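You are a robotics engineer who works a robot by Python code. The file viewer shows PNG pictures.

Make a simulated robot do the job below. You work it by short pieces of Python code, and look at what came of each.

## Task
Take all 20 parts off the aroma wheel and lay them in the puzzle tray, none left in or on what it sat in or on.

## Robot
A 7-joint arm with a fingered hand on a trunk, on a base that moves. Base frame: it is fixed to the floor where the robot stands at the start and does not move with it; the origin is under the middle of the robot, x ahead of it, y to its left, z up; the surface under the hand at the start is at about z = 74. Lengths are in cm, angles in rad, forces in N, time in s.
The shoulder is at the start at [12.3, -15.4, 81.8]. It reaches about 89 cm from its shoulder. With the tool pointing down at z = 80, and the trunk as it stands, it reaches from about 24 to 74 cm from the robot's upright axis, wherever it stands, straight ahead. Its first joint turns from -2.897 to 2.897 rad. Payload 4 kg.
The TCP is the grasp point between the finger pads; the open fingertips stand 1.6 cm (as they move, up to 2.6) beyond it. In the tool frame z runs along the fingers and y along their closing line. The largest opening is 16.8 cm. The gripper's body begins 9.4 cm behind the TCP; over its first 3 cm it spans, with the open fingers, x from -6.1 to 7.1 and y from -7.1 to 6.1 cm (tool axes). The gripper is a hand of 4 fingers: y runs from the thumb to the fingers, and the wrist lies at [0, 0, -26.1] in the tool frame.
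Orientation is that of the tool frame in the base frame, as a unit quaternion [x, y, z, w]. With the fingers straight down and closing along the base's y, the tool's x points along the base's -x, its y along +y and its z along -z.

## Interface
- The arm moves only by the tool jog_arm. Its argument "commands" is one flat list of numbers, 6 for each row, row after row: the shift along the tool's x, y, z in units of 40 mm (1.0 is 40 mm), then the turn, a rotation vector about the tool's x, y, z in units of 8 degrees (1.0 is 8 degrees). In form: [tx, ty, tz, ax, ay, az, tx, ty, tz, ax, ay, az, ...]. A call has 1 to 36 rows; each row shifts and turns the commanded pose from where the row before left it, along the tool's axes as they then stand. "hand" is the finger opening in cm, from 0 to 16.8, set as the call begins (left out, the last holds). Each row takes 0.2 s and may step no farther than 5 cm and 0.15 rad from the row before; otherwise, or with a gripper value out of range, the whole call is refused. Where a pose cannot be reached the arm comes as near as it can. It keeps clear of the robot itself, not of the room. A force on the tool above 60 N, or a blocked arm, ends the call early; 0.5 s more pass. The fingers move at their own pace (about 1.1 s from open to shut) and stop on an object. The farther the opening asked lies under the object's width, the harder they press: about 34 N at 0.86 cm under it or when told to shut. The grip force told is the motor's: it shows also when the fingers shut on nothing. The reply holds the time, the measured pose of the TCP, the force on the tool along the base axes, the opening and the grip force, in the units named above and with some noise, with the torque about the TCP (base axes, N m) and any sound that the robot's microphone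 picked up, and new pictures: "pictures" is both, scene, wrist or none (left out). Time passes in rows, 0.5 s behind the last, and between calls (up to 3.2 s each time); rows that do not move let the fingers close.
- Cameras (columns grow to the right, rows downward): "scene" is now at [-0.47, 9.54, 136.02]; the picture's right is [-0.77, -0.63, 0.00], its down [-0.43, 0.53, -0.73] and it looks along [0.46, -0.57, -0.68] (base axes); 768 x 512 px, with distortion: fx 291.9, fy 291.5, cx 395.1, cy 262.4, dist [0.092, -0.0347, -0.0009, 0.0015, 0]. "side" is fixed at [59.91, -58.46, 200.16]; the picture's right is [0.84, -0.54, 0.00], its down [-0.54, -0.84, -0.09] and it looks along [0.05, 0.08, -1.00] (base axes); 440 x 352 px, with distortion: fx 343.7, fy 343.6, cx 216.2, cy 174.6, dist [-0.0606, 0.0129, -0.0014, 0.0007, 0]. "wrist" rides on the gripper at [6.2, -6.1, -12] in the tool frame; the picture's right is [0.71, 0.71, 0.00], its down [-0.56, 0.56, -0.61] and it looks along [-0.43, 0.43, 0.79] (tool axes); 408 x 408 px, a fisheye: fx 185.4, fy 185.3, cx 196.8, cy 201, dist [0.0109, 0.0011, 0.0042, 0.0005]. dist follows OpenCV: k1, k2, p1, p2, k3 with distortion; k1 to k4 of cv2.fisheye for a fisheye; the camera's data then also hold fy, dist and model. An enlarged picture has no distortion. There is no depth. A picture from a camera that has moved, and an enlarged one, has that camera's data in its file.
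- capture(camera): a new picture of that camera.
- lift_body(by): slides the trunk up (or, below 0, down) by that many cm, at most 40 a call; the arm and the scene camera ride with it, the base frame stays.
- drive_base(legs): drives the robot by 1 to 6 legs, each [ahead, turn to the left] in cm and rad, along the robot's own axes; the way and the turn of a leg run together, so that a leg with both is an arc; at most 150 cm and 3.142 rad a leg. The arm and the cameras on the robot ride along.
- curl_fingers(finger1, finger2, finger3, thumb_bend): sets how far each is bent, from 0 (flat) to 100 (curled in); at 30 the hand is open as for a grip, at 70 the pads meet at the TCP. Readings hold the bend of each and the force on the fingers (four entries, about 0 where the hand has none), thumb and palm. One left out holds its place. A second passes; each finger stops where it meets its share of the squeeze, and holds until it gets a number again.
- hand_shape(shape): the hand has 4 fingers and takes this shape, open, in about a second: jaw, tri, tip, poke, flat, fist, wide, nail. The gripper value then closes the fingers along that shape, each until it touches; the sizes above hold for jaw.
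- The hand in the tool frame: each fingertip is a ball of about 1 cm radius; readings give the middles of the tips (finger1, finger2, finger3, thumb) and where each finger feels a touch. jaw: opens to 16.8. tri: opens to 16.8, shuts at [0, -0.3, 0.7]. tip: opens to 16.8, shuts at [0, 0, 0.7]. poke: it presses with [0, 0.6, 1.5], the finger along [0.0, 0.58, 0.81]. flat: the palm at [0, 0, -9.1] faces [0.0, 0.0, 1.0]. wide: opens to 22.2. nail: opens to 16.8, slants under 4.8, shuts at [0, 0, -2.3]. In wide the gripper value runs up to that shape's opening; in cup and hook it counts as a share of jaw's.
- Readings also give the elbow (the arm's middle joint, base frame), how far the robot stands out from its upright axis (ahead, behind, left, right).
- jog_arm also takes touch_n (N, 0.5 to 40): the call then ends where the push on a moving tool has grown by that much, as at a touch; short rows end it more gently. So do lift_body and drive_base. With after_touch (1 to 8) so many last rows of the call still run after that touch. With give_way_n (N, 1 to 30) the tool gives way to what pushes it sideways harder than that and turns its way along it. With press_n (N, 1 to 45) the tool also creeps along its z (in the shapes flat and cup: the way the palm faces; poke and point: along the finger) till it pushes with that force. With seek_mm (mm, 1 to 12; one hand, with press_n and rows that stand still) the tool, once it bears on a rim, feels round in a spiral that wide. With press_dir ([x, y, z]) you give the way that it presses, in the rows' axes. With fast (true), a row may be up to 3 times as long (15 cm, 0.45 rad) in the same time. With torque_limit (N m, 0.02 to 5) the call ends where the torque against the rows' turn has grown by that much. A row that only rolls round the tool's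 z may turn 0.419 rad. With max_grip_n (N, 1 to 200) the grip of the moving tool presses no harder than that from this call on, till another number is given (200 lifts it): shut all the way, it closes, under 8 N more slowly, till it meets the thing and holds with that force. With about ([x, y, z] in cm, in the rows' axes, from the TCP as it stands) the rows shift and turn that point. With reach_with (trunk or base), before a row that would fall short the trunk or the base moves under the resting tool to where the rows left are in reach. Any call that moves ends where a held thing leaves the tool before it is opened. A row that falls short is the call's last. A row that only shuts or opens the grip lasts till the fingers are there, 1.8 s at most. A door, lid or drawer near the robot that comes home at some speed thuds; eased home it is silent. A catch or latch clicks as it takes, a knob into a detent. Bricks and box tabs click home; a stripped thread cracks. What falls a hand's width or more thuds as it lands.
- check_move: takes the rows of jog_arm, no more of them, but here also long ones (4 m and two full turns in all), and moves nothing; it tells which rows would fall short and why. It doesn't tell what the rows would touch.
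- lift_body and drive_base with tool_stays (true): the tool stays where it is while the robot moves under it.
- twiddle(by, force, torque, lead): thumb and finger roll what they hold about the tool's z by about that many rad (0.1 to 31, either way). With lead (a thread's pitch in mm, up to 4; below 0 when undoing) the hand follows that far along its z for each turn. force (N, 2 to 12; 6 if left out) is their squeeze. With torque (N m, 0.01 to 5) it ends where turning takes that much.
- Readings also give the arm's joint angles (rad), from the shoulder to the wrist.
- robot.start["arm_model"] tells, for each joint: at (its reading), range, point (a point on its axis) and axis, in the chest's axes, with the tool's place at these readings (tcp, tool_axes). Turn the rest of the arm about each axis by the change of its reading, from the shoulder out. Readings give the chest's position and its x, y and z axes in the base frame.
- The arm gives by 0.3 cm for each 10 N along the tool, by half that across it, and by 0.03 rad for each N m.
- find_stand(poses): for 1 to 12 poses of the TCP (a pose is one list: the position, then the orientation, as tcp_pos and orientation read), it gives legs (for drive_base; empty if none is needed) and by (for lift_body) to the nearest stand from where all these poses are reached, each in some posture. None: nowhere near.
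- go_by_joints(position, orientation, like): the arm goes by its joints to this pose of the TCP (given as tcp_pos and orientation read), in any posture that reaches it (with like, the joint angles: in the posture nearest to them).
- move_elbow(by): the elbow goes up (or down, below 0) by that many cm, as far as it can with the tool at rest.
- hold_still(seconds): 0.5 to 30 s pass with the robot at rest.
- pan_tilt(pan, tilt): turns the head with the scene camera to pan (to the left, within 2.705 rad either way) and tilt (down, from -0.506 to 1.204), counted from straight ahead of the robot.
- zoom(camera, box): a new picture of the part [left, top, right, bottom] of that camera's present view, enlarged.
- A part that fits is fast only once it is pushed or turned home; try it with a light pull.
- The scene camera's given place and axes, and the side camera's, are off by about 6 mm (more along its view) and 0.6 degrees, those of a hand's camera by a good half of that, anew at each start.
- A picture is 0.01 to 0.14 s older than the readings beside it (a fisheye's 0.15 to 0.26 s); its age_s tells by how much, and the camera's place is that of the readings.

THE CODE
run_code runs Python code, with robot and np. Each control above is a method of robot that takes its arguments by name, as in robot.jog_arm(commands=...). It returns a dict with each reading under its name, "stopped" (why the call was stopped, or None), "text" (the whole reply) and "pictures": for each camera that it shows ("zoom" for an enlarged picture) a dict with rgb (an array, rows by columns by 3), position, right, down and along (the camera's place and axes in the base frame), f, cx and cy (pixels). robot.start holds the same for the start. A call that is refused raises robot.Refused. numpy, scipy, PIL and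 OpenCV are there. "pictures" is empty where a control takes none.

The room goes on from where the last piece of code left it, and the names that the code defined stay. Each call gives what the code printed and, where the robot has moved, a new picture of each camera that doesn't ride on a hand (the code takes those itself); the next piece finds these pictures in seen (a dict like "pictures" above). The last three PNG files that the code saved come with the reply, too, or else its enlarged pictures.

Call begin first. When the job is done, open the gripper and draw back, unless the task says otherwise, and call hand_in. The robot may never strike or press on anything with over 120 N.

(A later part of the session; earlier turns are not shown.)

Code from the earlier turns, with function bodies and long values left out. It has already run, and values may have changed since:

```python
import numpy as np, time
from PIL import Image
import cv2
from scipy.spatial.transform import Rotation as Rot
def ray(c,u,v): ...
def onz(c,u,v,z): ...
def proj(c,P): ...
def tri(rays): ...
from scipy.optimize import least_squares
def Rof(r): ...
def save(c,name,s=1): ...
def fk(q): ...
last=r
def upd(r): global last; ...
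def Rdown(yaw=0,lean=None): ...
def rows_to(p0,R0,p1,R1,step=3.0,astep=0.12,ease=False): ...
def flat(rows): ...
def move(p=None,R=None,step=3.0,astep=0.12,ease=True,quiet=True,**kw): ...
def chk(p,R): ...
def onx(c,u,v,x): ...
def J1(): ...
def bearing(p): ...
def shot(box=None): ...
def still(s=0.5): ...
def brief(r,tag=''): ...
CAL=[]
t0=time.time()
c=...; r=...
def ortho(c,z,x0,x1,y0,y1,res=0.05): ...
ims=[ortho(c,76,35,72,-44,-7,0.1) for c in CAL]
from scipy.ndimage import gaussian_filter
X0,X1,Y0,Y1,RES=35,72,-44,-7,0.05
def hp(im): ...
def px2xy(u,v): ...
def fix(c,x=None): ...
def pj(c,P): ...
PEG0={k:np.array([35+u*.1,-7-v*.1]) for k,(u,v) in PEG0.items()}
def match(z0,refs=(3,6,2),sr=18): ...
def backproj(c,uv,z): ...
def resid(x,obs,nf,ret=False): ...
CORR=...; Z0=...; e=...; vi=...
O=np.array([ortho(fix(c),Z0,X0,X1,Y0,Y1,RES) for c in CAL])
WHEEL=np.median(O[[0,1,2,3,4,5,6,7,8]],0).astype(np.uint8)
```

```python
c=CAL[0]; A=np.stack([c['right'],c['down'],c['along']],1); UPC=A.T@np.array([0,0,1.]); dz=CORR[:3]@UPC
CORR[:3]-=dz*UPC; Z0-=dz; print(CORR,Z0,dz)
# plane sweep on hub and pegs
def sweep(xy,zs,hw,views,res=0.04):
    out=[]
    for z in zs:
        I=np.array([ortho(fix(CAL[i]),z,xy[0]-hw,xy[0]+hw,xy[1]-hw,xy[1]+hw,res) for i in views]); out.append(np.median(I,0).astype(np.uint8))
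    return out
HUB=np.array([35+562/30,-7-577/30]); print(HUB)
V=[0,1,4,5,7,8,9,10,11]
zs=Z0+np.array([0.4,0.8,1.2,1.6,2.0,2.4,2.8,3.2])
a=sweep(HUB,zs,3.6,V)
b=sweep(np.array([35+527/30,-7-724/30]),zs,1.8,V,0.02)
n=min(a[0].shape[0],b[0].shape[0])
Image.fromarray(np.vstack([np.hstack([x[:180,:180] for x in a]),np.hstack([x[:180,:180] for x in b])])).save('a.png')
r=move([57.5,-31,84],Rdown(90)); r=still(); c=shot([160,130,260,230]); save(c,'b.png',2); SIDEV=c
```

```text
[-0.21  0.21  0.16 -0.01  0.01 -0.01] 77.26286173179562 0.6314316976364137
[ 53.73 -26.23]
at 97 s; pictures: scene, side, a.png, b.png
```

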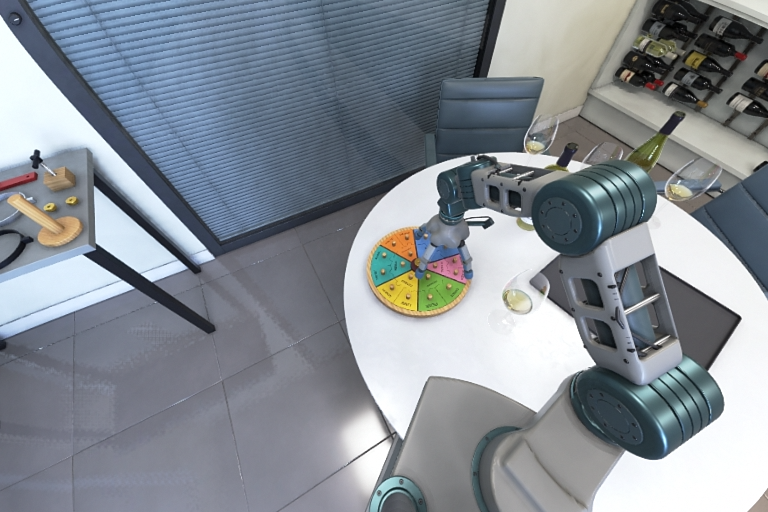

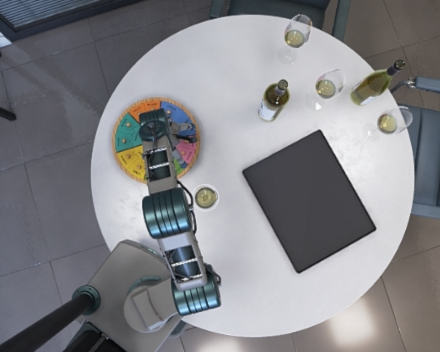

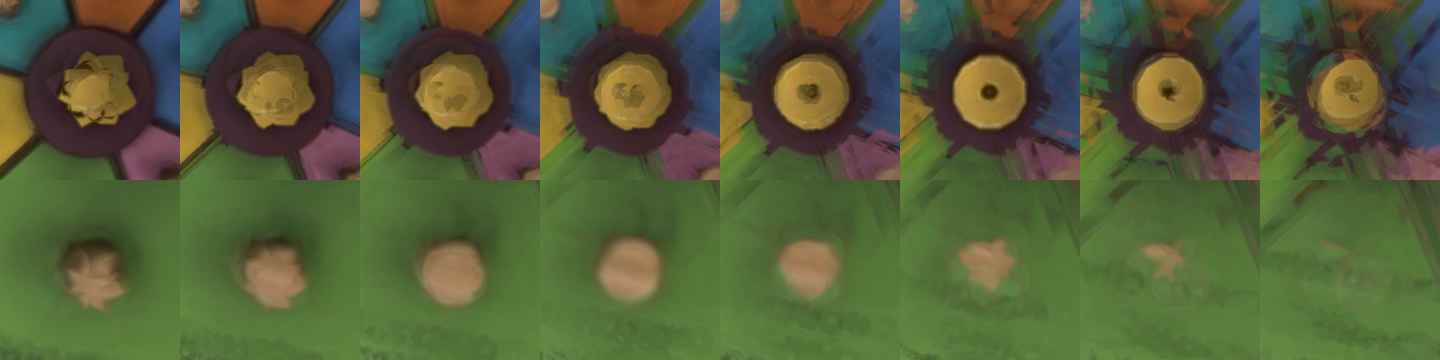

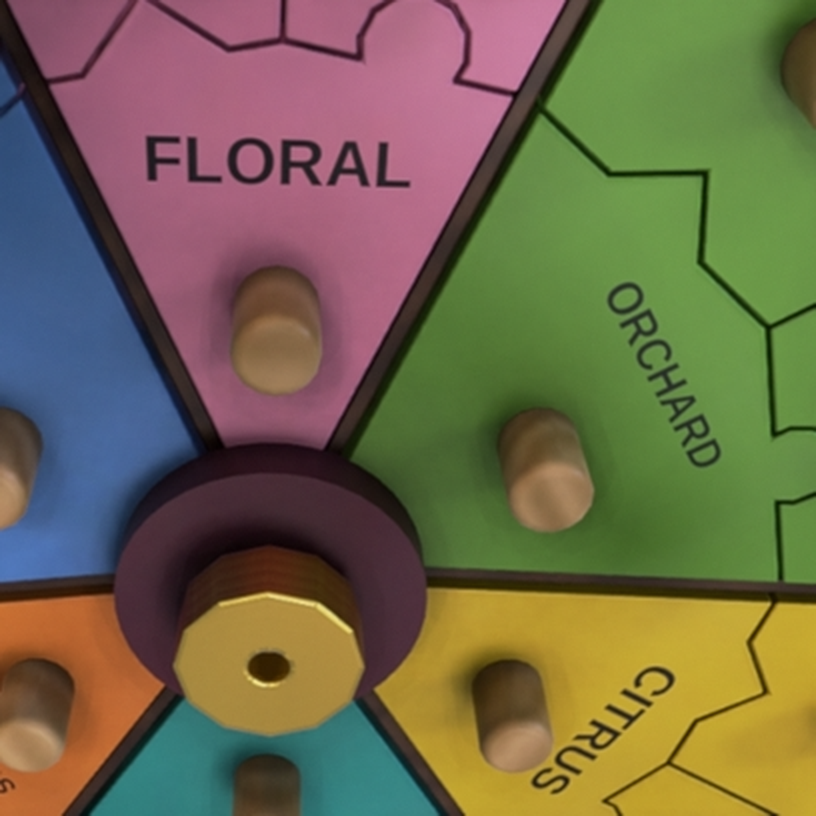

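```python
def hand(g,n=1,**kw): return upd(robot.jog_arm(commands=[0.]*6*n,hand=g,**kw))
r=move([HUB[0],HUB[1],88],Rdown(45))
for sh in ['tip','nail','jaw']:
    upd(robot.hand_shape(shape=sh)); print(sh)
    for g in [8,6.5,5.2,4,3,2.2,1.3,0]:
        r=hand(g,2); print(g,r['finger_gap'],r['grip_force'],r['fingertips'],r['bend'])
        if g==3 and sh=='jaw': save(shot([130,130,270,270]),'a.png',2)
save(shot([130,130,270,270]),'b.png',2)
c=robot.zoom(camera='scene',box=[380,180,490,290])['pictures']['zoom']; save(c,'c.png')
```

```text
tip
8 7.88 0.1 [[12.45, -0.06, -1.31], [0.05, 4.91, 0.68], [-12.43, 0.01, -1.3], [-0.04, -4.92, 0.68]] [5.0, 51.0, 5.0, 51.0]
6.5 6.3 0.1 [[12.44, 0.0, -1.1], [0.05, 3.95, 0.61], [-12.38, 0.0, -1.26], [-0.06, -4.08, 0.71]] [5.0, 55.0, 5.0, 55.0]
5.2 5.12 0.1 [[12.29, -0.02, -1.22], [-0.02, 3.54, 0.56], [-12.27, 0.0, -1.28], [-0.05, -3.48, 0.68]] [5.0, 58.0, 5.0, 58.0]
4 3.94 0.0 [[12.38, 0.03, -1.17], [-0.02, 2.77, 0.61], [-12.4, 0.01, -1.16], [0.12, -2.82, 0.55]] [5.0, 61.0, 5.0, 61.0]
3 2.95 0.1 [[12.34, -0.04, -1.24], [0.0, 2.23, 0.64], [-12.24, -0.01, -1.13], [0.06, -2.28, 0.56]] [5.0, 64.0, 5.0, 63.0]
2.2 2.33 0.0 [[12.35, -0.02, -1.33], [-0.04, 1.91, 0.63], [-12.43, 0.04, -1.32], [0.0, -2.03, 0.56]] [4.0, 66.0, 4.0, 64.0]
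1.3 1.53 0.0 [[12.26, 0.01, -1.22], [-0.03, 1.14, 0.43], [-12.33, 0.01, -1.24], [0.04, -1.51, 0.47]] [6.0, 70.0, 6.0, 66.0]
0 0.0 33.9 [[11.74, 0.03, -0.68], [0.0, 0.58, 0.52], [-11.7, 0.03, -0.68], [0.05, -0.65, 0.51]] [11.0, 71.0, 11.0, 70.0]
nail
8 8.01 0.0 [[12.33, -0.02, -1.27], [0.0, 4.94, 0.74], [-12.4, -0.05, -1.33], [0.04, -4.96, 0.6]] [5.0, 51.0, 4.0, 51.0]
6.5 6.61 0.1 [[12.09, 0.0, -0.98], [0.05, 3.71, -0.22], [-12.24, 0.08, -1.08], [-0.1, -4.06, -0.17]] [8.0, 58.0, 7.0, 49.0]
5.2 5.3 0.1 [[12.09, 0.0, -0.98], [0.08, 3.11, -1.84], [-12.12, -0.01, -0.99], [0.02, -3.36, -1.79]] [7.0, 65.0, 8.0, 45.0]
4 3.97 0.2 [[12.42, -0.01, -1.3], [0.01, 2.89, -2.47], [-12.32, -0.01, -1.19], [0.02, -2.9, -2.26]] [4.0, 67.0, 5.0, 45.0]
3 3.03 0.1 [[12.41, -0.02, -1.22], [-0.02, 2.36, -2.39], [-12.38, -0.03, -1.21], [0.02, -2.6, -2.52]] [5.0, 71.0, 5.0, 45.0]
2.2 2.18 0.0 [[12.41, -0.02, -1.22], [-0.03, 1.93, -2.44], [-12.38, -0.03, -1.21], [-0.01, -2.12, -2.33]] [5.0, 73.0, 5.0, 49.0]
1.3 1.18 0.0 [[12.34, 0.07, -1.11], [-0.04, 1.42, -2.53], [-12.21, 0.01, -1.04], [-0.06, -1.5, -2.47]] [6.0, 76.0, 6.0, 53.0]
0 0.02 34.4 [[11.68, 0.06, -0.5], [-0.02, 0.67, -2.53], [-11.67, 0.0, -0.6], [-0.05, -0.6, -2.5]] [11.0, 80.0, 11.0, 60.0]
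jaw
8 7.96 0.0 [[4.83, -0.05, 0.7], [-0.03, 4.89, 0.69], [-4.9, 0.06, 0.72], [-0.01, -4.87, 0.64]] [51.0, 51.0, 51.0, 51.0]
6.5 6.45 0.0 [[4.1, -0.03, 0.58], [0.03, 4.15, 0.71], [-4.06, 0.06, 0.63], [-0.04, -4.11, 0.72]] [55.0, 55.0, 55.0, 54.0]
5.2 5.24 0.0 [[3.47, 0.0, 0.71], [0.02, 3.53, 0.57], [-3.54, 0.01, 0.54], [0.0, -3.53, 0.66]] [58.0, 58.0, 58.0, 57.0]
4 3.91 0.1 [[2.87, 0.05, 0.7], [-0.01, 2.88, 0.65], [-2.78, 0.0, 0.55], [-0.02, -2.86, 0.63]] [61.0, 61.0, 61.0, 60.0]
3 2.96 0.0 [[2.23, -0.04, 0.56], [0.02, 2.4, 0.64], [-2.45, 0.02, 0.58], [0.0, -2.45, 0.67]] [64.0, 63.0, 63.0, 63.0]
2.2 2.23 0.1 [[1.63, -0.02, 0.51], [-0.02, 1.69, 0.52], [-1.64, 0.02, 0.42], [-0.02, -1.82, 0.56]] [68.0, 67.0, 68.0, 65.0]
1.3 1.28 0.0 [[1.49, 0.0, 0.6], [0.02, 1.53, 0.65], [-1.44, -0.01, 0.62], [-0.02, -1.5, 0.7]] [67.0, 67.0, 67.0, 67.0]
0 0.01 34.2 [[0.96, 0.01, 0.75], [-0.05, 0.76, 0.69], [-0.96, -0.1, 0.68], [0.03, -0.77, 0.73]] [70.0, 70.0, 70.0, 70.0]
at 134 s; pictures: scene, side, a.png, b.png, c.png
```

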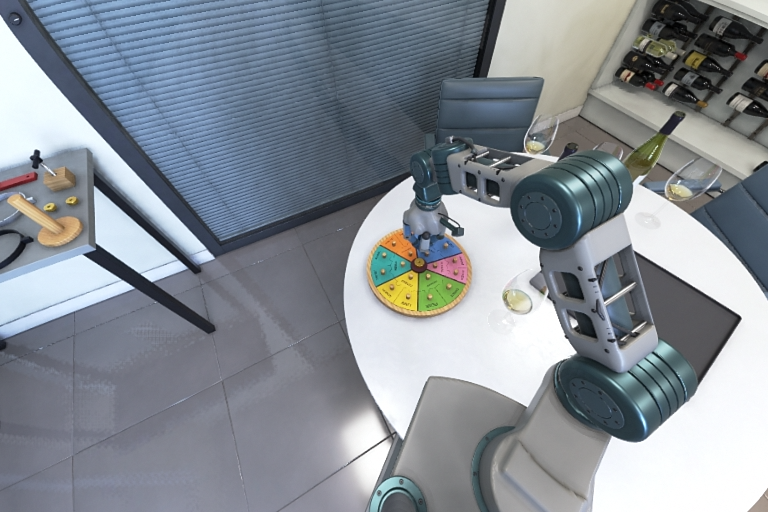

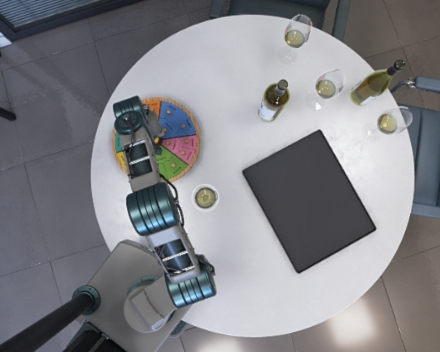

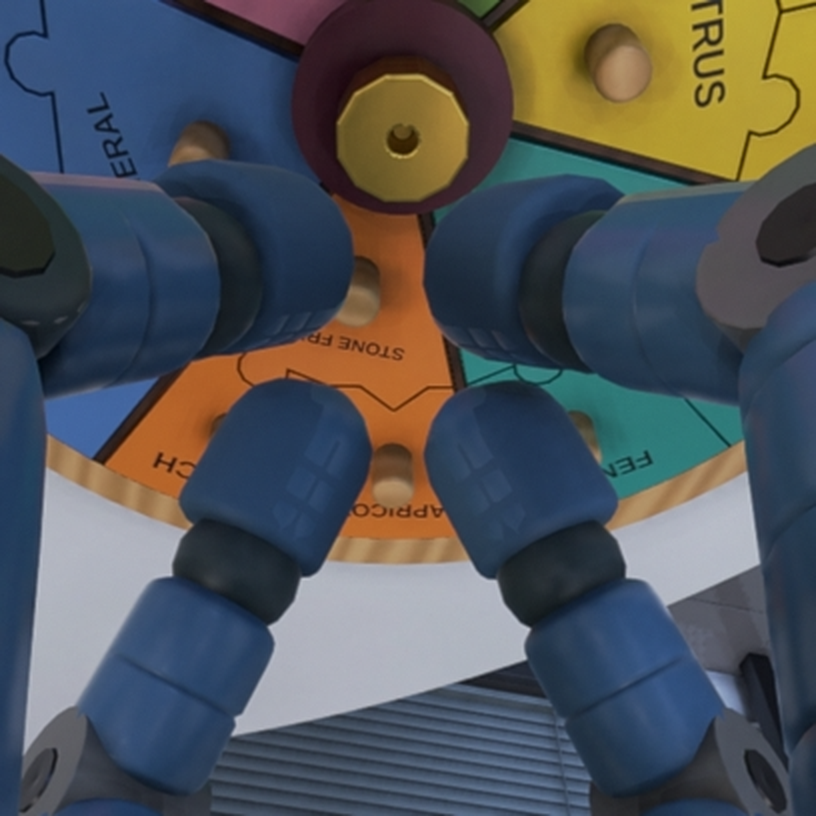

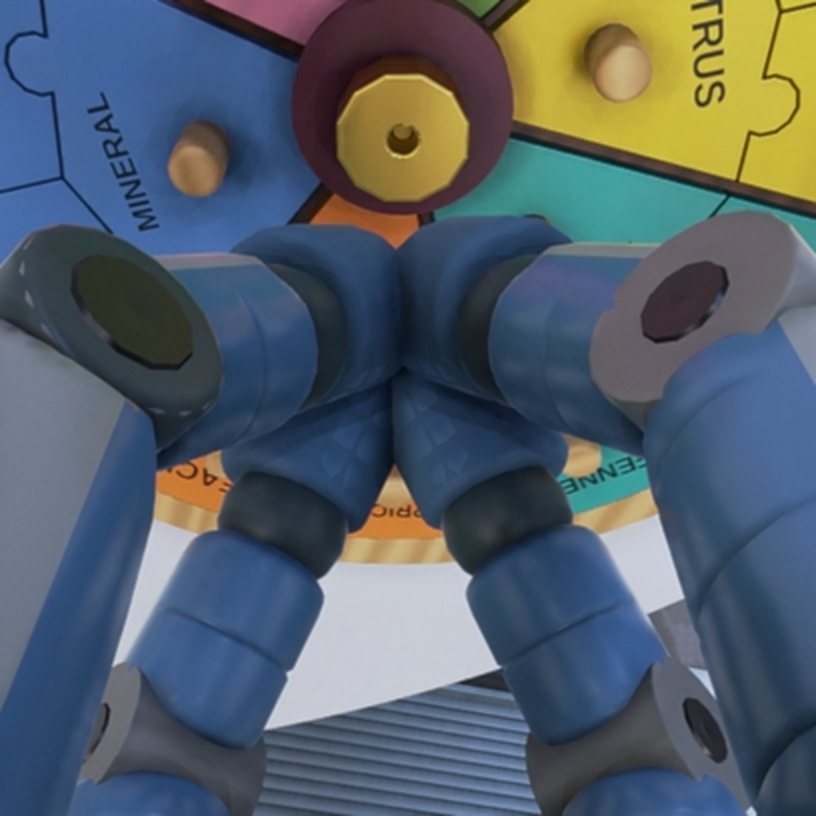

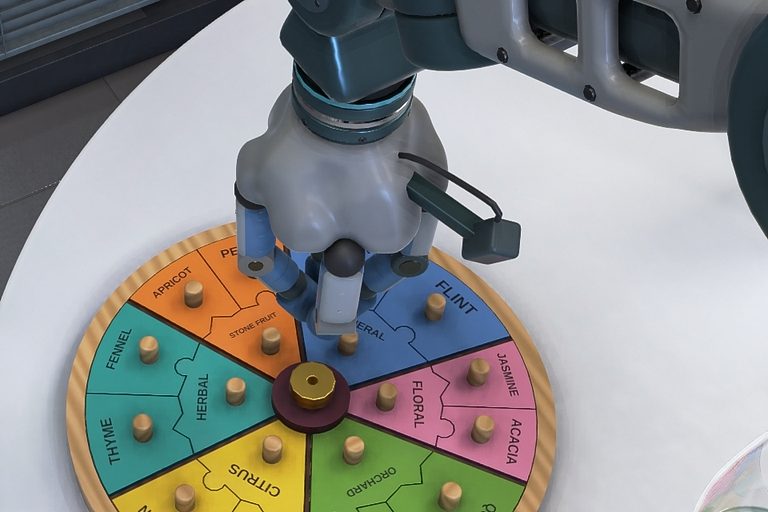

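```python
def settle(p,R,tol=0.06,n=3,**kw):
    for i in range(n):
        e=np.linalg.norm(np.array(last['tcp_pos'])-p); ea=(Rof(last).inv()*R).magnitude()
        if e<tol and ea<0.006: break
        r=move(p,R,ease=False,**kw)
    return last
def down_touch(dist,touch=2,step=0.2,**kw):
    n=int(np.ceil(dist/step)); v=Rof(last).inv().apply([0,0,-dist/n])/4
    return upd(robot.jog_arm(commands=flat([list(v)+[0,0,0]]*n),touch_n=touch,**kw))
hand(0.4,2,max_grip_n=6)
r=move([HUB[0],HUB[1],82.5],Rdown(45)); brief(r)
r=settle(np.r_[HUB,82.5],Rdown(45)); brief(r)
r=down_touch(3.5,2,0.12); brief(r); print(r['finger forces'],r['fingertips'])
r=still(); brief(r); print(r['finger forces'],r['fingertips'])
ZT=r['tcp_pos'][2]
save(shot([150,150,250,250]),'a.png',2)
r=move([HUB[0],HUB[1],84],Rdown(45)); brief(r); print(Z0+2.45+1.58)
```

```text
t 136.1 p [53.85, -26.32, 82.28] q [-0.383, 0.924, -0.001, 0.001] F [0.7, -0.2, 0.3] gap 0.48 grip 0.0 stop None
 t 137.9 p [53.68, -26.21, 82.47] q [-0.383, 0.924, -0.001, 0.001] F [0.6, -0.6, -1.1] gap 0.48 grip 0.1 stop None
 t 141.9 p [53.8, -26.29, 80.57] q [-0.383, 0.924, 0.0, 0.001] F [0.1, 0.2, 1.5] gap 0.48 grip 0.0 stop stopped in row 18: the force on the tool changed by as much as was asked; the commanded pose now lies on the row's line, as far along as the tool got
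   !! stopped in row 18: the force on the tool changed by as much as was asked; the commanded pose now lies on the row's line, as far along as the tool got
[0.1, 0.1, 0.0, 0.0, 0.0, 0.1] [[1.35, 0.01, 0.71], [0.02, 1.28, 0.71], [-1.25, -0.06, 0.75], [0.05, -1.12, 0.71]]
 t 142.4 p [53.8, -26.28, 80.57] q [-0.383, 0.924, 0.0, 0.001] F [0.1, 0.0, 0.3] gap 0.48 grip 0.1 stop None
   !! mean force: [-0.64, -0.45, 0.53]
[0.0, 0.1, 0.0, 0.1, 0.0, 0.0] [[1.35, 0.01, 0.71], [0.02, 1.28, 0.71], [-1.25, -0.06, 0.75], [0.05, -1.12, 0.71]]
 t 143.7 p [53.65, -26.13, 83.95] q [-0.383, 0.924, 0.0, 0.001] F [0.2, -0.5, 0.4] gap 0.48 grip 0.1 stop None
81.29286173179563
at 144 s; pictures: scene, side, a.png
```

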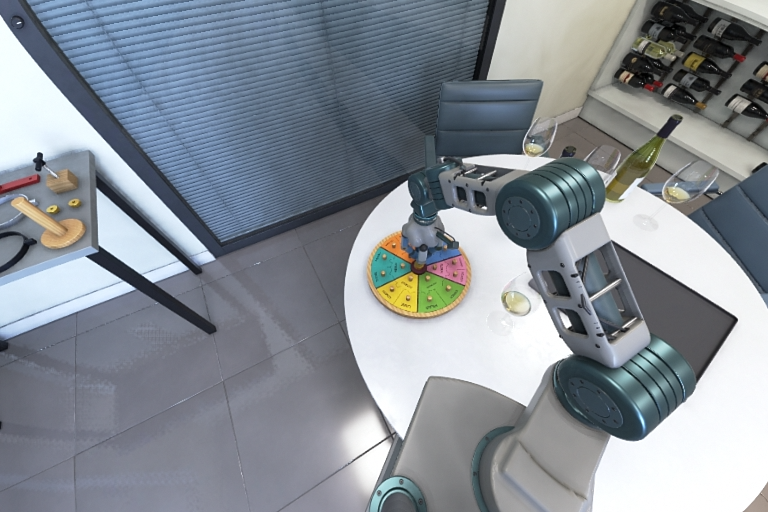

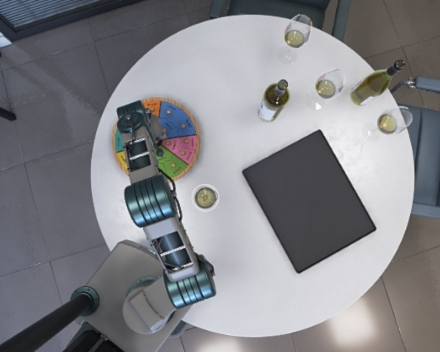

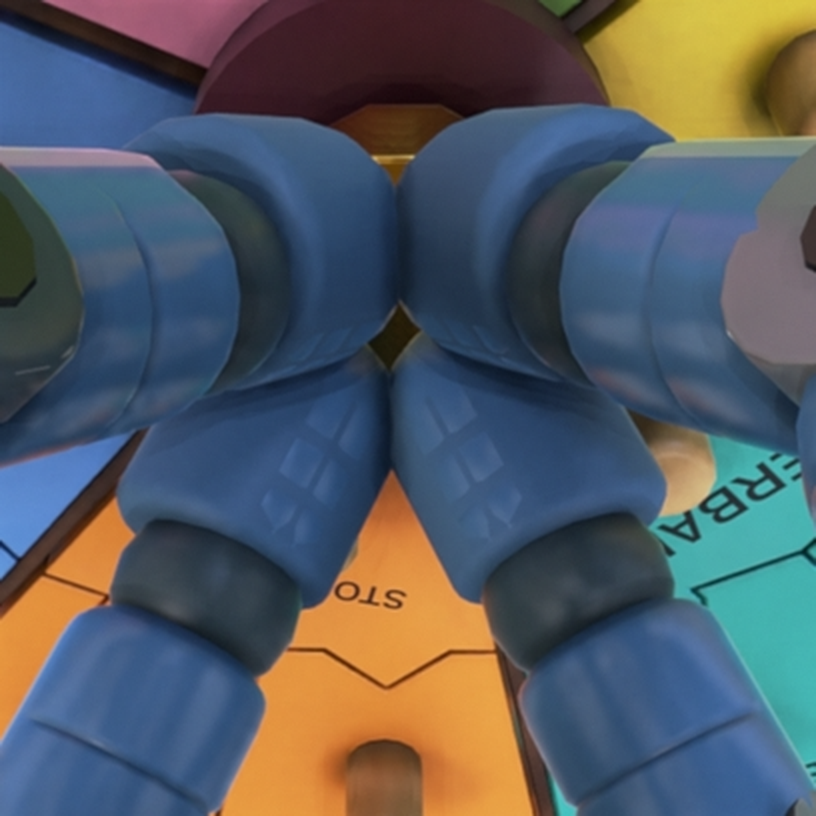

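```python
dz=-0.75; CORR[:3]+=dz*UPC; Z0+=dz; print(Z0)
hand(16.8)
def path(pts,R1=None,step=4.0,astep=0.13,**kw):
    """polyline with the turn spread along it, eased"""
    p0=np.array(last['tcp_pos']);R0=Rof(last); R1=R0 if R1 is None else R1
    P=np.vstack([p0]+[np.array(p,float) for p in pts]); L=np.r_[0,np.cumsum(np.linalg.norm(np.diff(P,axis=0),axis=1))]
    rv=(R0.inv()*R1).as_rotvec()
    n=max(1,int(np.ceil(max(L[-1]/step,np.linalg.norm(rv)/astep))))
    d=np.array([0.25,0.5,0.8]+[1]*(n-1)+[0.8,0.5,0.25]); s=np.r_[0,np.cumsum(d)/d.sum()]
    Q=np.stack([np.interp(s*L[-1],L,P[:,k]) for k in range(3)],1)
    rows=[list((R0*Rot.from_rotvec(rv*s[i])).inv().apply(Q[i+1]-Q[i])/4)+list(np.degrees(rv*(s[i+1]-s[i]))/8) for i in range(len(s)-1)]
    return rows
def run(rows,check=True,**kw):
    if check and len(rows)<=36:
        t=robot.check_move(commands=flat(rows))['text']
        if not t.startswith('every row'): raise RuntimeError(t)
    for i in range(0,len(rows),36):
        r=upd(robot.jog_arm(commands=flat(rows[i:i+36]),**kw))
        if r['stopped'] or 'out of reach' in r['text']: brief(r); raise RuntimeError('stopped')
    return r
r=move([HUB[0],HUB[1],106],Rdown(45))
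r=run(path([[70,-40,107]],Rdown(30))); r=still(); G1=shot(); save(G1,'a.png',2)
r=run(path([[80,-58,107],[82,-73,104]],Rdown(-45))); r=still(); brief(r); print(r['joint angles'],r['elbow'])
TR=[shot([80,0,320,240])]; save(TR[0],'b.png',2); G2=shot(); save(G2,'c.png',2)
```

```text
76.51286173179562
 t 155.0 p [81.65, -73.04, 103.97] q [0.383, 0.924, 0.0, 0.001] F [-0.4, 0.1, -0.4] gap 16.7 grip 0.1 stop None
   !! mean force: [0.09, 0.05, 0.22]
[0.824, -0.648, 0.347, 1.463, 0.002, 1.33, -0.616] [53.4, -77.8, 133.66]
at 155 s; pictures: scene, side, a.png, b.png, c.png
```

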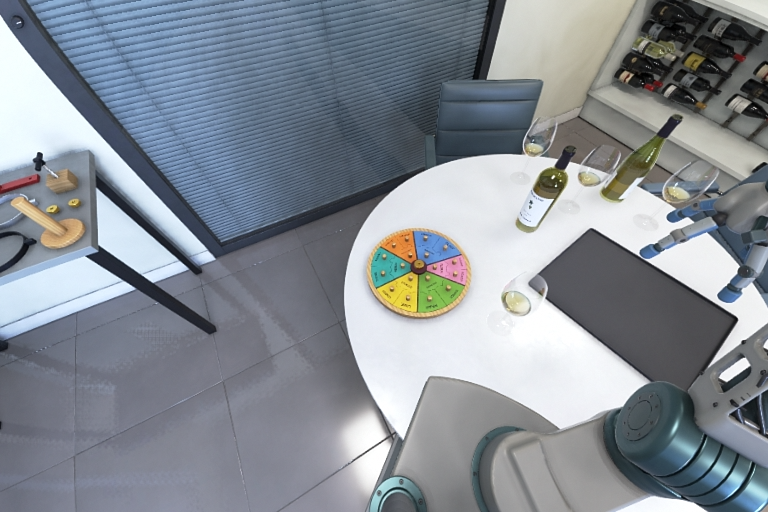

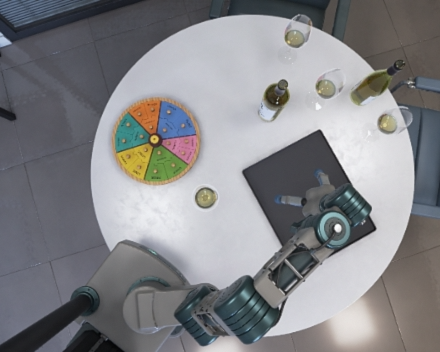

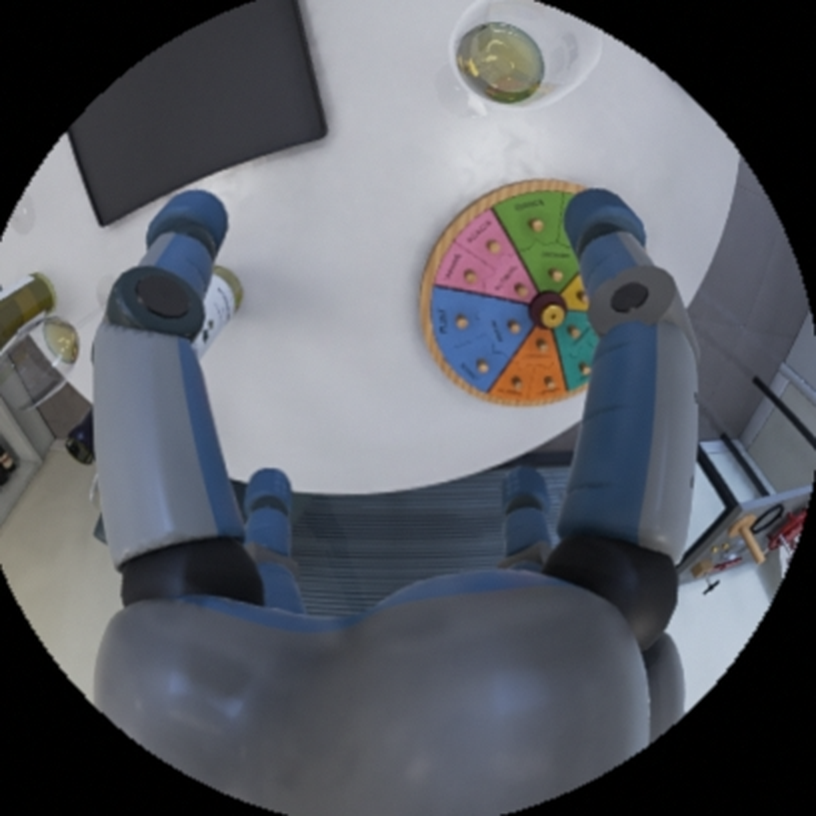

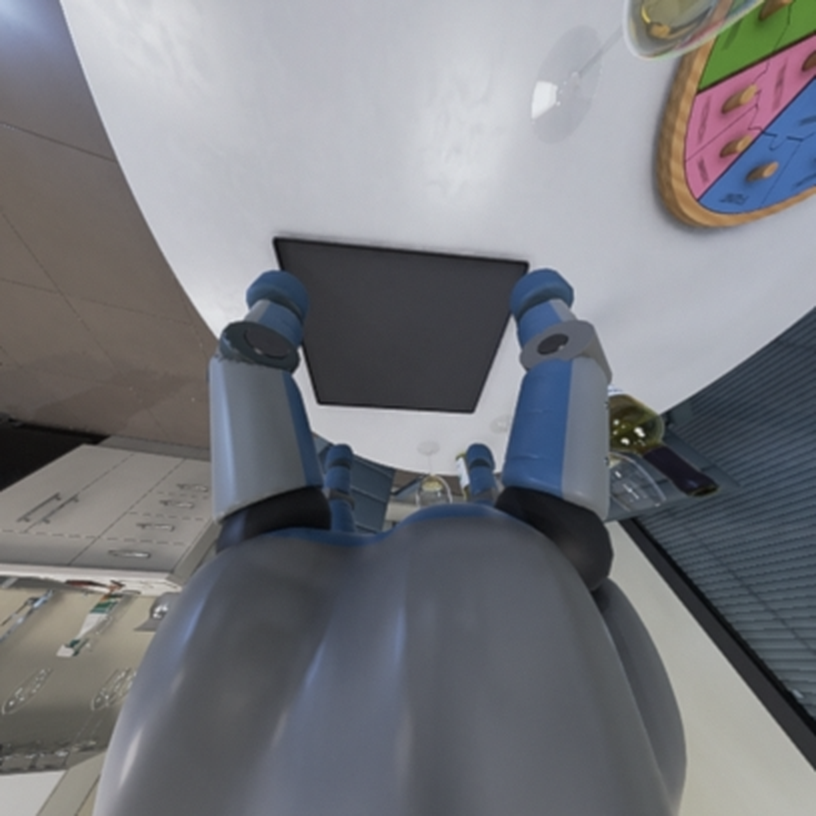

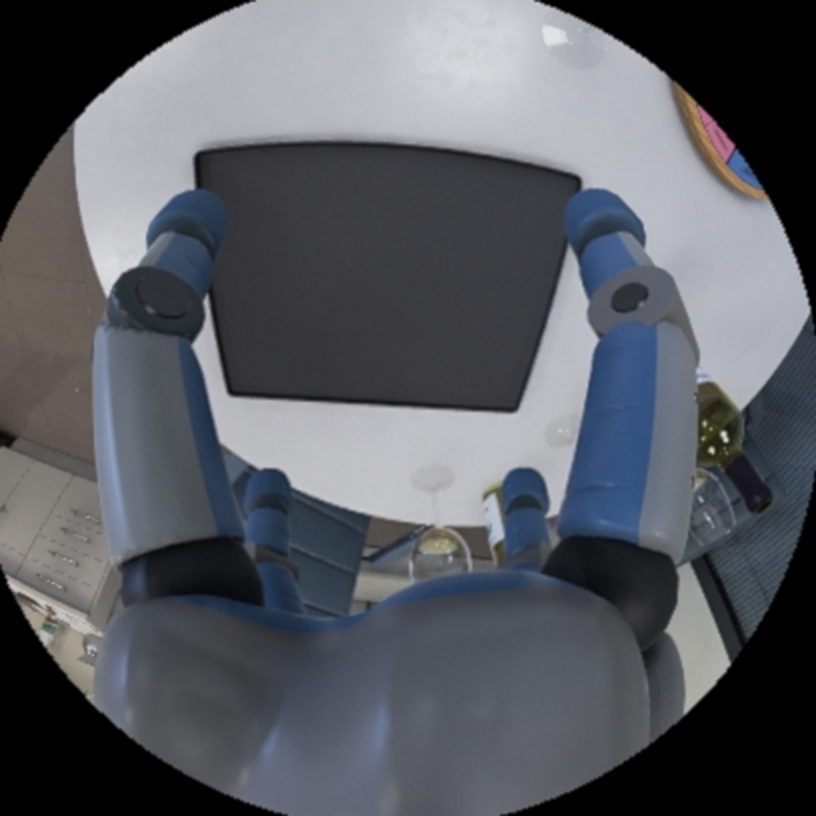

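```python
TRV=[G2,G1]
for p,yaw in [([86,-74,96],45),([86,-76,96],-135),([88,-76,96],-225),([84,-74,92],-45)]:
    r=run(path([p],Rdown(yaw))) if abs(yaw+225)>1 and False else None
    # turn in steps under 180 degrees
    cur=np.degrees(np.arctan2(*(Rof(last).apply([0,1,0])[[0,1]]*[-1,1])))
    cur=cur-360*np.round((cur-(bearing(last['tcp_pos'])-90-np.degrees(last['joint angles'][6])))/360)
    if abs(yaw-cur)>150: run(path([p],Rdown((cur+yaw)/2)))
    r=run(path([p],Rdown(yaw))); r=still(); TRV.append(shot()); print(yaw,r['tcp_pos'],r['joint angles'])
ims=[ortho(fix(c),75,66,112,-102,-47,0.1) for c in TRV]
Image.fromarray(np.vstack([np.hstack(ims[:3]),np.hstack(ims[3:])])).save('a.png')
hand(0.4,2)
r=move([84,-74,79],Rdown(-45)); r=down_touch(4,2,0.12); brief(r); r=still(); brief(r); print(r['fingertips'])
ZFLOOR_TCP=r['tcp_pos'][2]
r=move([84,-74,90],Rdown(-45))
```

```text
45 [86.15, -74.13, 96.04] [0.934, -0.756, 0.635, 1.3, 0.016, 1.21, -2.197]
-135 [86.03, -76.07, 95.8] [0.695, -0.386, 0.534, 1.477, -0.014, 1.131, 0.833]
-225 [87.96, -75.95, 95.92] [0.485, -0.108, 0.572, 1.408, -0.009, 1.157, 2.327]
-45 [84.06, -73.91, 91.94] [0.855, -0.656, 0.571, 1.56, -0.005, 1.007, -0.632]
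 t 191.6 p [83.92, -73.99, 76.25] q [0.382, 0.924, 0.0, -0.002] F [-0.4, -0.4, -0.1] gap 0.33 grip 0.1 stop stopped in row 25: the force on the tool changed by as much as was asked; the commanded pose now lies on the row's line, as far along as the tool got
   !! stopped in row 25: the force on the tool changed by as much as was asked; the commanded pose now lies on the row's line, as far along as the tool got
 t 192.1 p [83.92, -73.99, 76.25] q [0.381, 0.924, 0.0, -0.001] F [-0.1, -0.1, -0.4] gap 0.33 grip 0.1 stop None
   !! mean force: [-0.1, -0.57, 0.6]
[[1.27, -0.06, 0.65], [0.01, 1.21, 0.68], [-1.24, -0.04, 0.71], [0.0, -1.27, 0.72]]
at 194 s; pictures: scene, side, a.png
```

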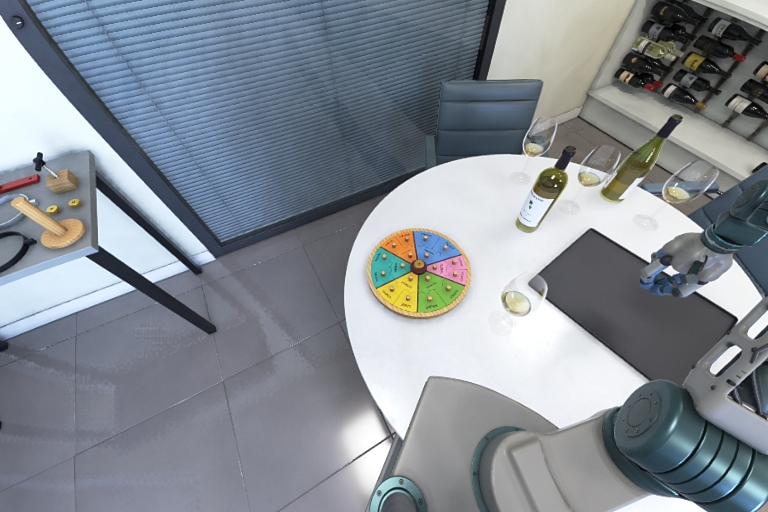

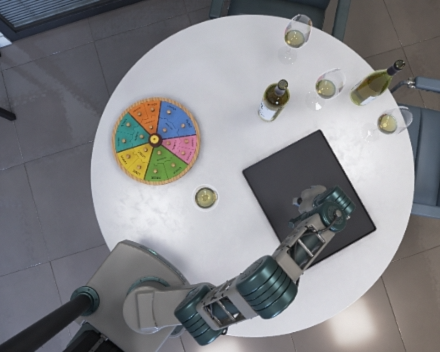

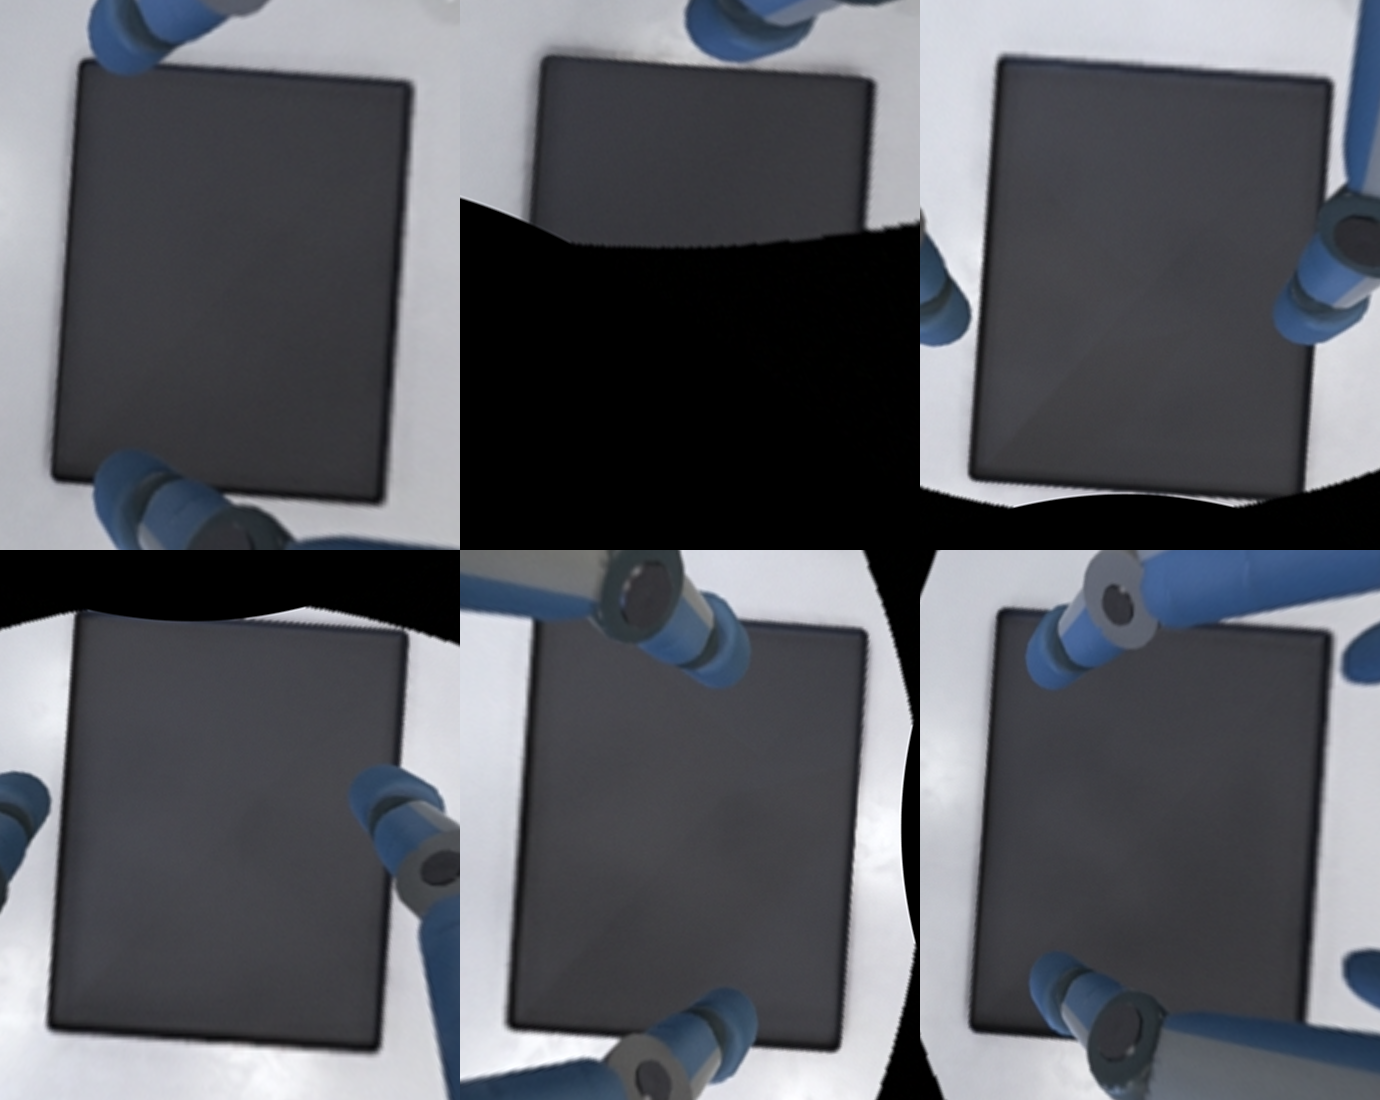

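```python
for b in (10,-10):
    for d in (66,68,69,70,71,72,73):
        p=np.r_[J1()+d*np.array([np.cos(np.radians(b)),np.sin(np.radians(b))]),77.5]
        rows=rows_to(last['tcp_pos'],Rof(last),p+[0,0,5],Rdown(-60),3,0.2)+rows_to(p+[0,0,5],Rdown(-60),p,Rdown(-60),2)
        print(b,d,robot.check_move(commands=flat(rows))['text'].split('\n')[0][:200])
# refine peg tops
def warp(c,z,xy,hw,res): return ortho(c,z,xy[0]-hw,xy[0]+hw,xy[1]-hw,xy[1]+hw,res)
PEGpx={'apricot':(563,236),'peach':(711,271),'stone':(596,430),'chalk':(853,394),'flint':(905,607),'mineral':(709,541),'floral':(665,686),'jasmine':(842,773),'acacia':(745,867),'quince':(587,917),'pear':(389,873),'orchard':(527,724),'lime':(261,738),'lemon':(219,575),'citrus':(415,612),'thyme':(264,404),'fennel':(399,275),'herbal':(456,467)}
PEG={k:np.array([35+u/30,-7-v/30]) for k,(u,v) in PEGpx.items()}
T=[]
FC=[fix(c) for c in CAL]
for k,xy in PEG.items():
    I=np.median(np.array([warp(c,Z0+1.6,xy,1.5,0.02)[:150,:150] for c in FC[:9]]),0).astype(np.uint8).copy()
    cv2.circle(I,(75,75),33,(255,0,0),1); cv2.putText(I,k,(2,12),0,0.45,(255,255,255),1); T.append(I)
Image.fromarray(np.vstack([np.hstack(T[i:i+6]) for i in (0,6,12)])).save('a.png')
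hand(10)
r=move([77,-88,84],Rdown(-180)) if False else None
r=run(path([[78,-88,84]],Rdown(90-0)) if False else path([[77,-90,83]],Rdown(0))); still(); c=shot([150,20,250,120]); save(c,'b.png',2)
Image.fromarray(ortho(fix(c),75.4,68,78,-98,-88,0.0125)).save('c.png')
```

```text
10 66 every row is in reach
10 68 every row is in reach
10 69 every row is in reach
10 70 every row is in reach
10 71 every row is in reach
10 72 would fall short: row 7 (row 7: the arm can't take that pose from this posture; short by 0.3 cm and 0.0 rad; the last pose is in reach with the trunk moved by -5.0 cm; with reach_with the robot looks 
10 73 would fall short: row 8 (row 8: the arm can't take that pose from this posture; short by 1.5 cm and 0.017 rad; no clear posture reaches the last pose from here; it does with the base 10.0 cm ahead and
-10 66 every row is in reach
-10 68 every row is in reach
-10 69 every row is in reach
-10 70 every row is in reach
-10 71 every row is in reach
-10 72 would fall short: row 9 (row 9: the arm can't take that pose from this posture; short by 1.7 cm and 0.0 rad; the last pose is in reach with the trunk moved by -5.0 cm; with reach_with the robot looks 
-10 73 would fall short: row 7 (row 7: the arm can't take that pose from this posture; short by 1.4 cm and 0.017 rad; no clear posture reaches the last pose from here; it does with the base 10.0 cm ahead and
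at 199 s; pictures: scene, side, a.png, b.png, c.png
```

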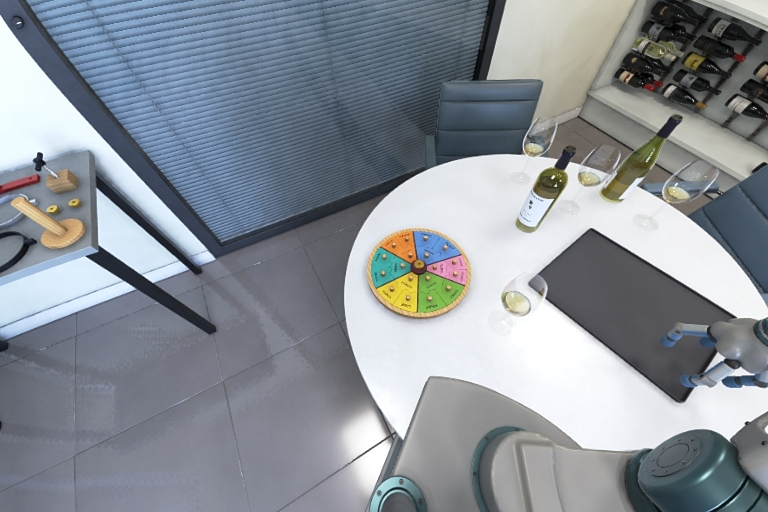

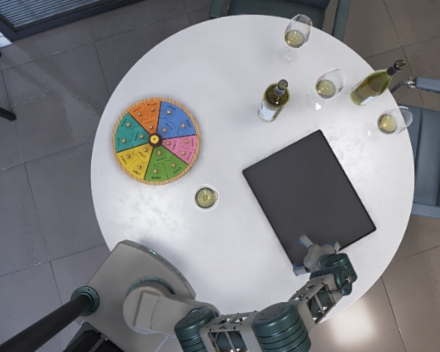

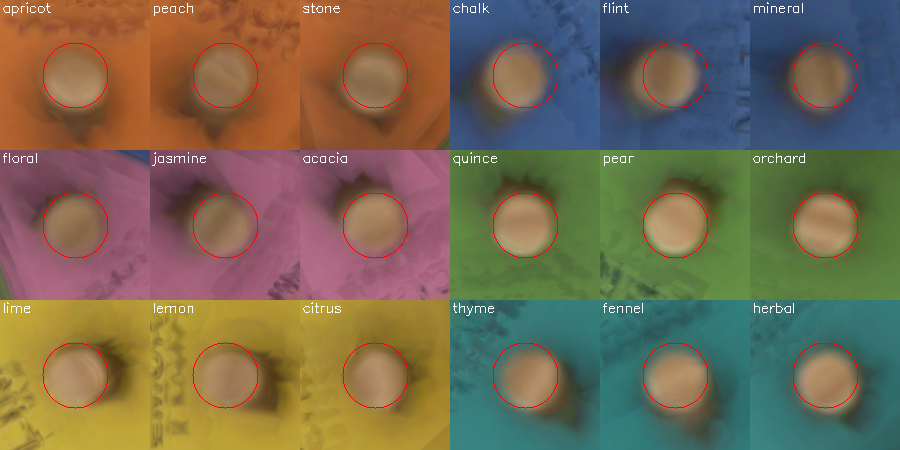

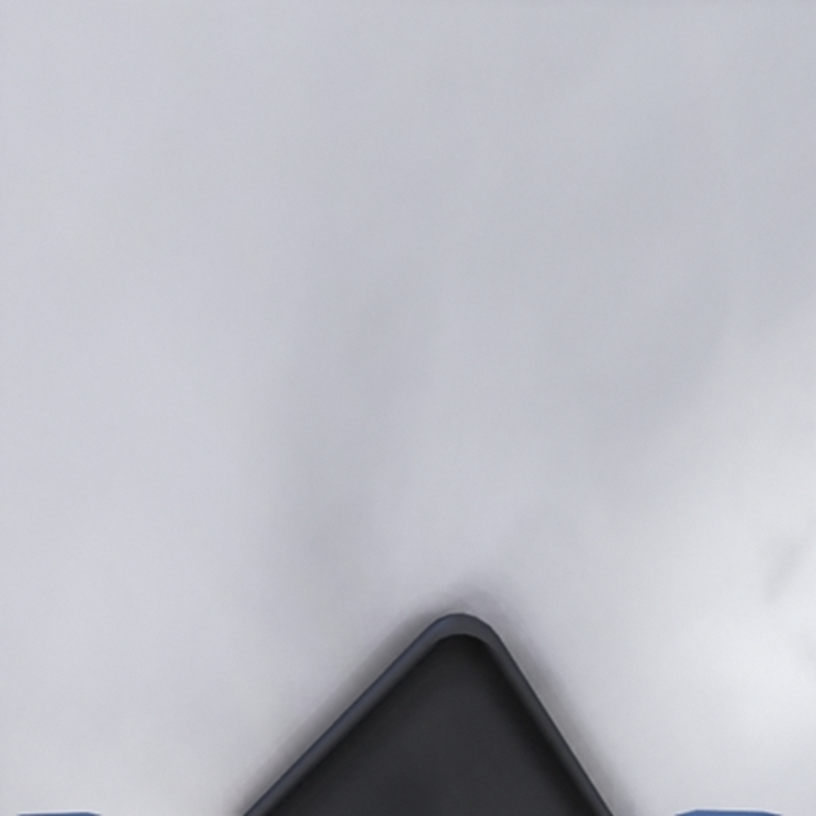

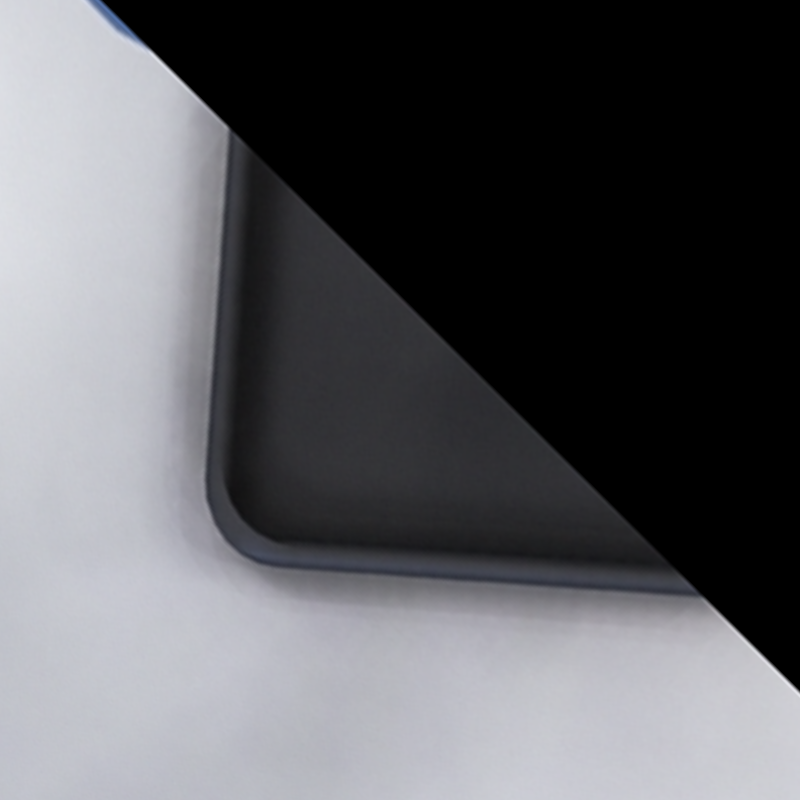

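```python
r=move([78,-85,95],Rdown(0))
for k,d in dict(chalk=(-.1,-.02),flint=(-.14,0),mineral=(-.1,-.02),apricot=(0,-.04),peach=(-.04,-.04),stone=(-.03,-.05),floral=(-.04,0),jasmine=(-.05,0),acacia=(-.04,.03),quince=(-.02,.03),pear=(0,.02),lime=(.03,.02),lemon=(.06,-.02),citrus=(.04,-.04),thyme=(.07,-.03),fennel=(.04,-.05),herbal=(.04,-.05)).items(): PEG[k]=PEG[k]+d
from scipy.spatial import ConvexHull
def e2(a): a=np.radians(a); return np.array([np.cos(a),np.sin(a)])
SECT=[(51.5,102.2,'stone','peach','apricot'),(102.2,165.8,'herbal','fennel','thyme'),(165.8,222.5,'citrus','lemon','lime'),(222.5,291.1,'orchard','pear','quince'),(291.1,336.4,'floral','acacia','jasmine'),(336.4,411.5,'mineral','flint','chalk')]
def mkpoly(rin=0.9):
    POLY={}
    for a0,a1,inn,o1,o2 in SECT:
        m=(a0+a1)/2; g=0.15; n0=e2(a0+90)*g; n1=e2(a1-90)*g; RM=8.7; RO=14.85
        arc=lambda a,b:[RO*e2(t) for t in np.linspace(a,b,5)[1:-1]]
        POLY[o1]=np.array([RM*e2(a0)+n0,RO*e2(a0)+n0]+arc(a0,m)+[RO*e2(m),RM*e2(m)])
        POLY[o2]=np.array([RM*e2(m),RO*e2(m)]+arc(m,a1)+[RO*e2(a1)+n1,RM*e2(a1)+n1])
        q1=(a0+m)/2;q2=(m+a1)/2; ch=RM*np.cos(np.radians((m-a0)/2))
        tc=(ch+0.45)*e2(q1)
        pts=[rin*e2(a0)+n0,RM*e2(a0)+n0,tc+0.72*e2(q1-35),tc+0.72*e2(q1+15),(ch+0.95)*e2(q2),RM*e2(a1)+n1,rin*e2(a1)+n1]
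        POLY[inn]=np.array(pts)
    return {k:(v+HUB-PEG[k])[ConvexHull(v).vertices] for k,v in POLY.items()}
POLY=mkpoly()
im=cv2.resize(WHEEL,(1110,1110))
for k,v in POLY.items():
    P=v+PEG[k]; cv2.polylines(im,[np.round(np.stack([(P[:,0]-35)*30,(-7-P[:,1])*30],1)).astype(np.int32)],True,(255,255,255),1)
Image.fromarray(im).save('a.png')
import os; print(os.cpu_count()); 
try:
    import numba; print('numba')
except Exception as e: print(e)
import shutil; print(shutil.which('gcc'),shutil.which('cc'))
# glass and bottle
g=fix(G1); 
sc=seen['scene']
zg=robot.zoom(camera='scene',box=[470,250,590,350])['pictures']['zoom']; save(zg,'b.png')
zs_=robot.zoom(camera='side',box=[176,168,236,228])['pictures']['zoom']; save(zs_,'c.png',1.5)
```

```text
2
No module named 'numba'
None None
at 201 s; pictures: scene, side, a.png, b.png, c.png
```

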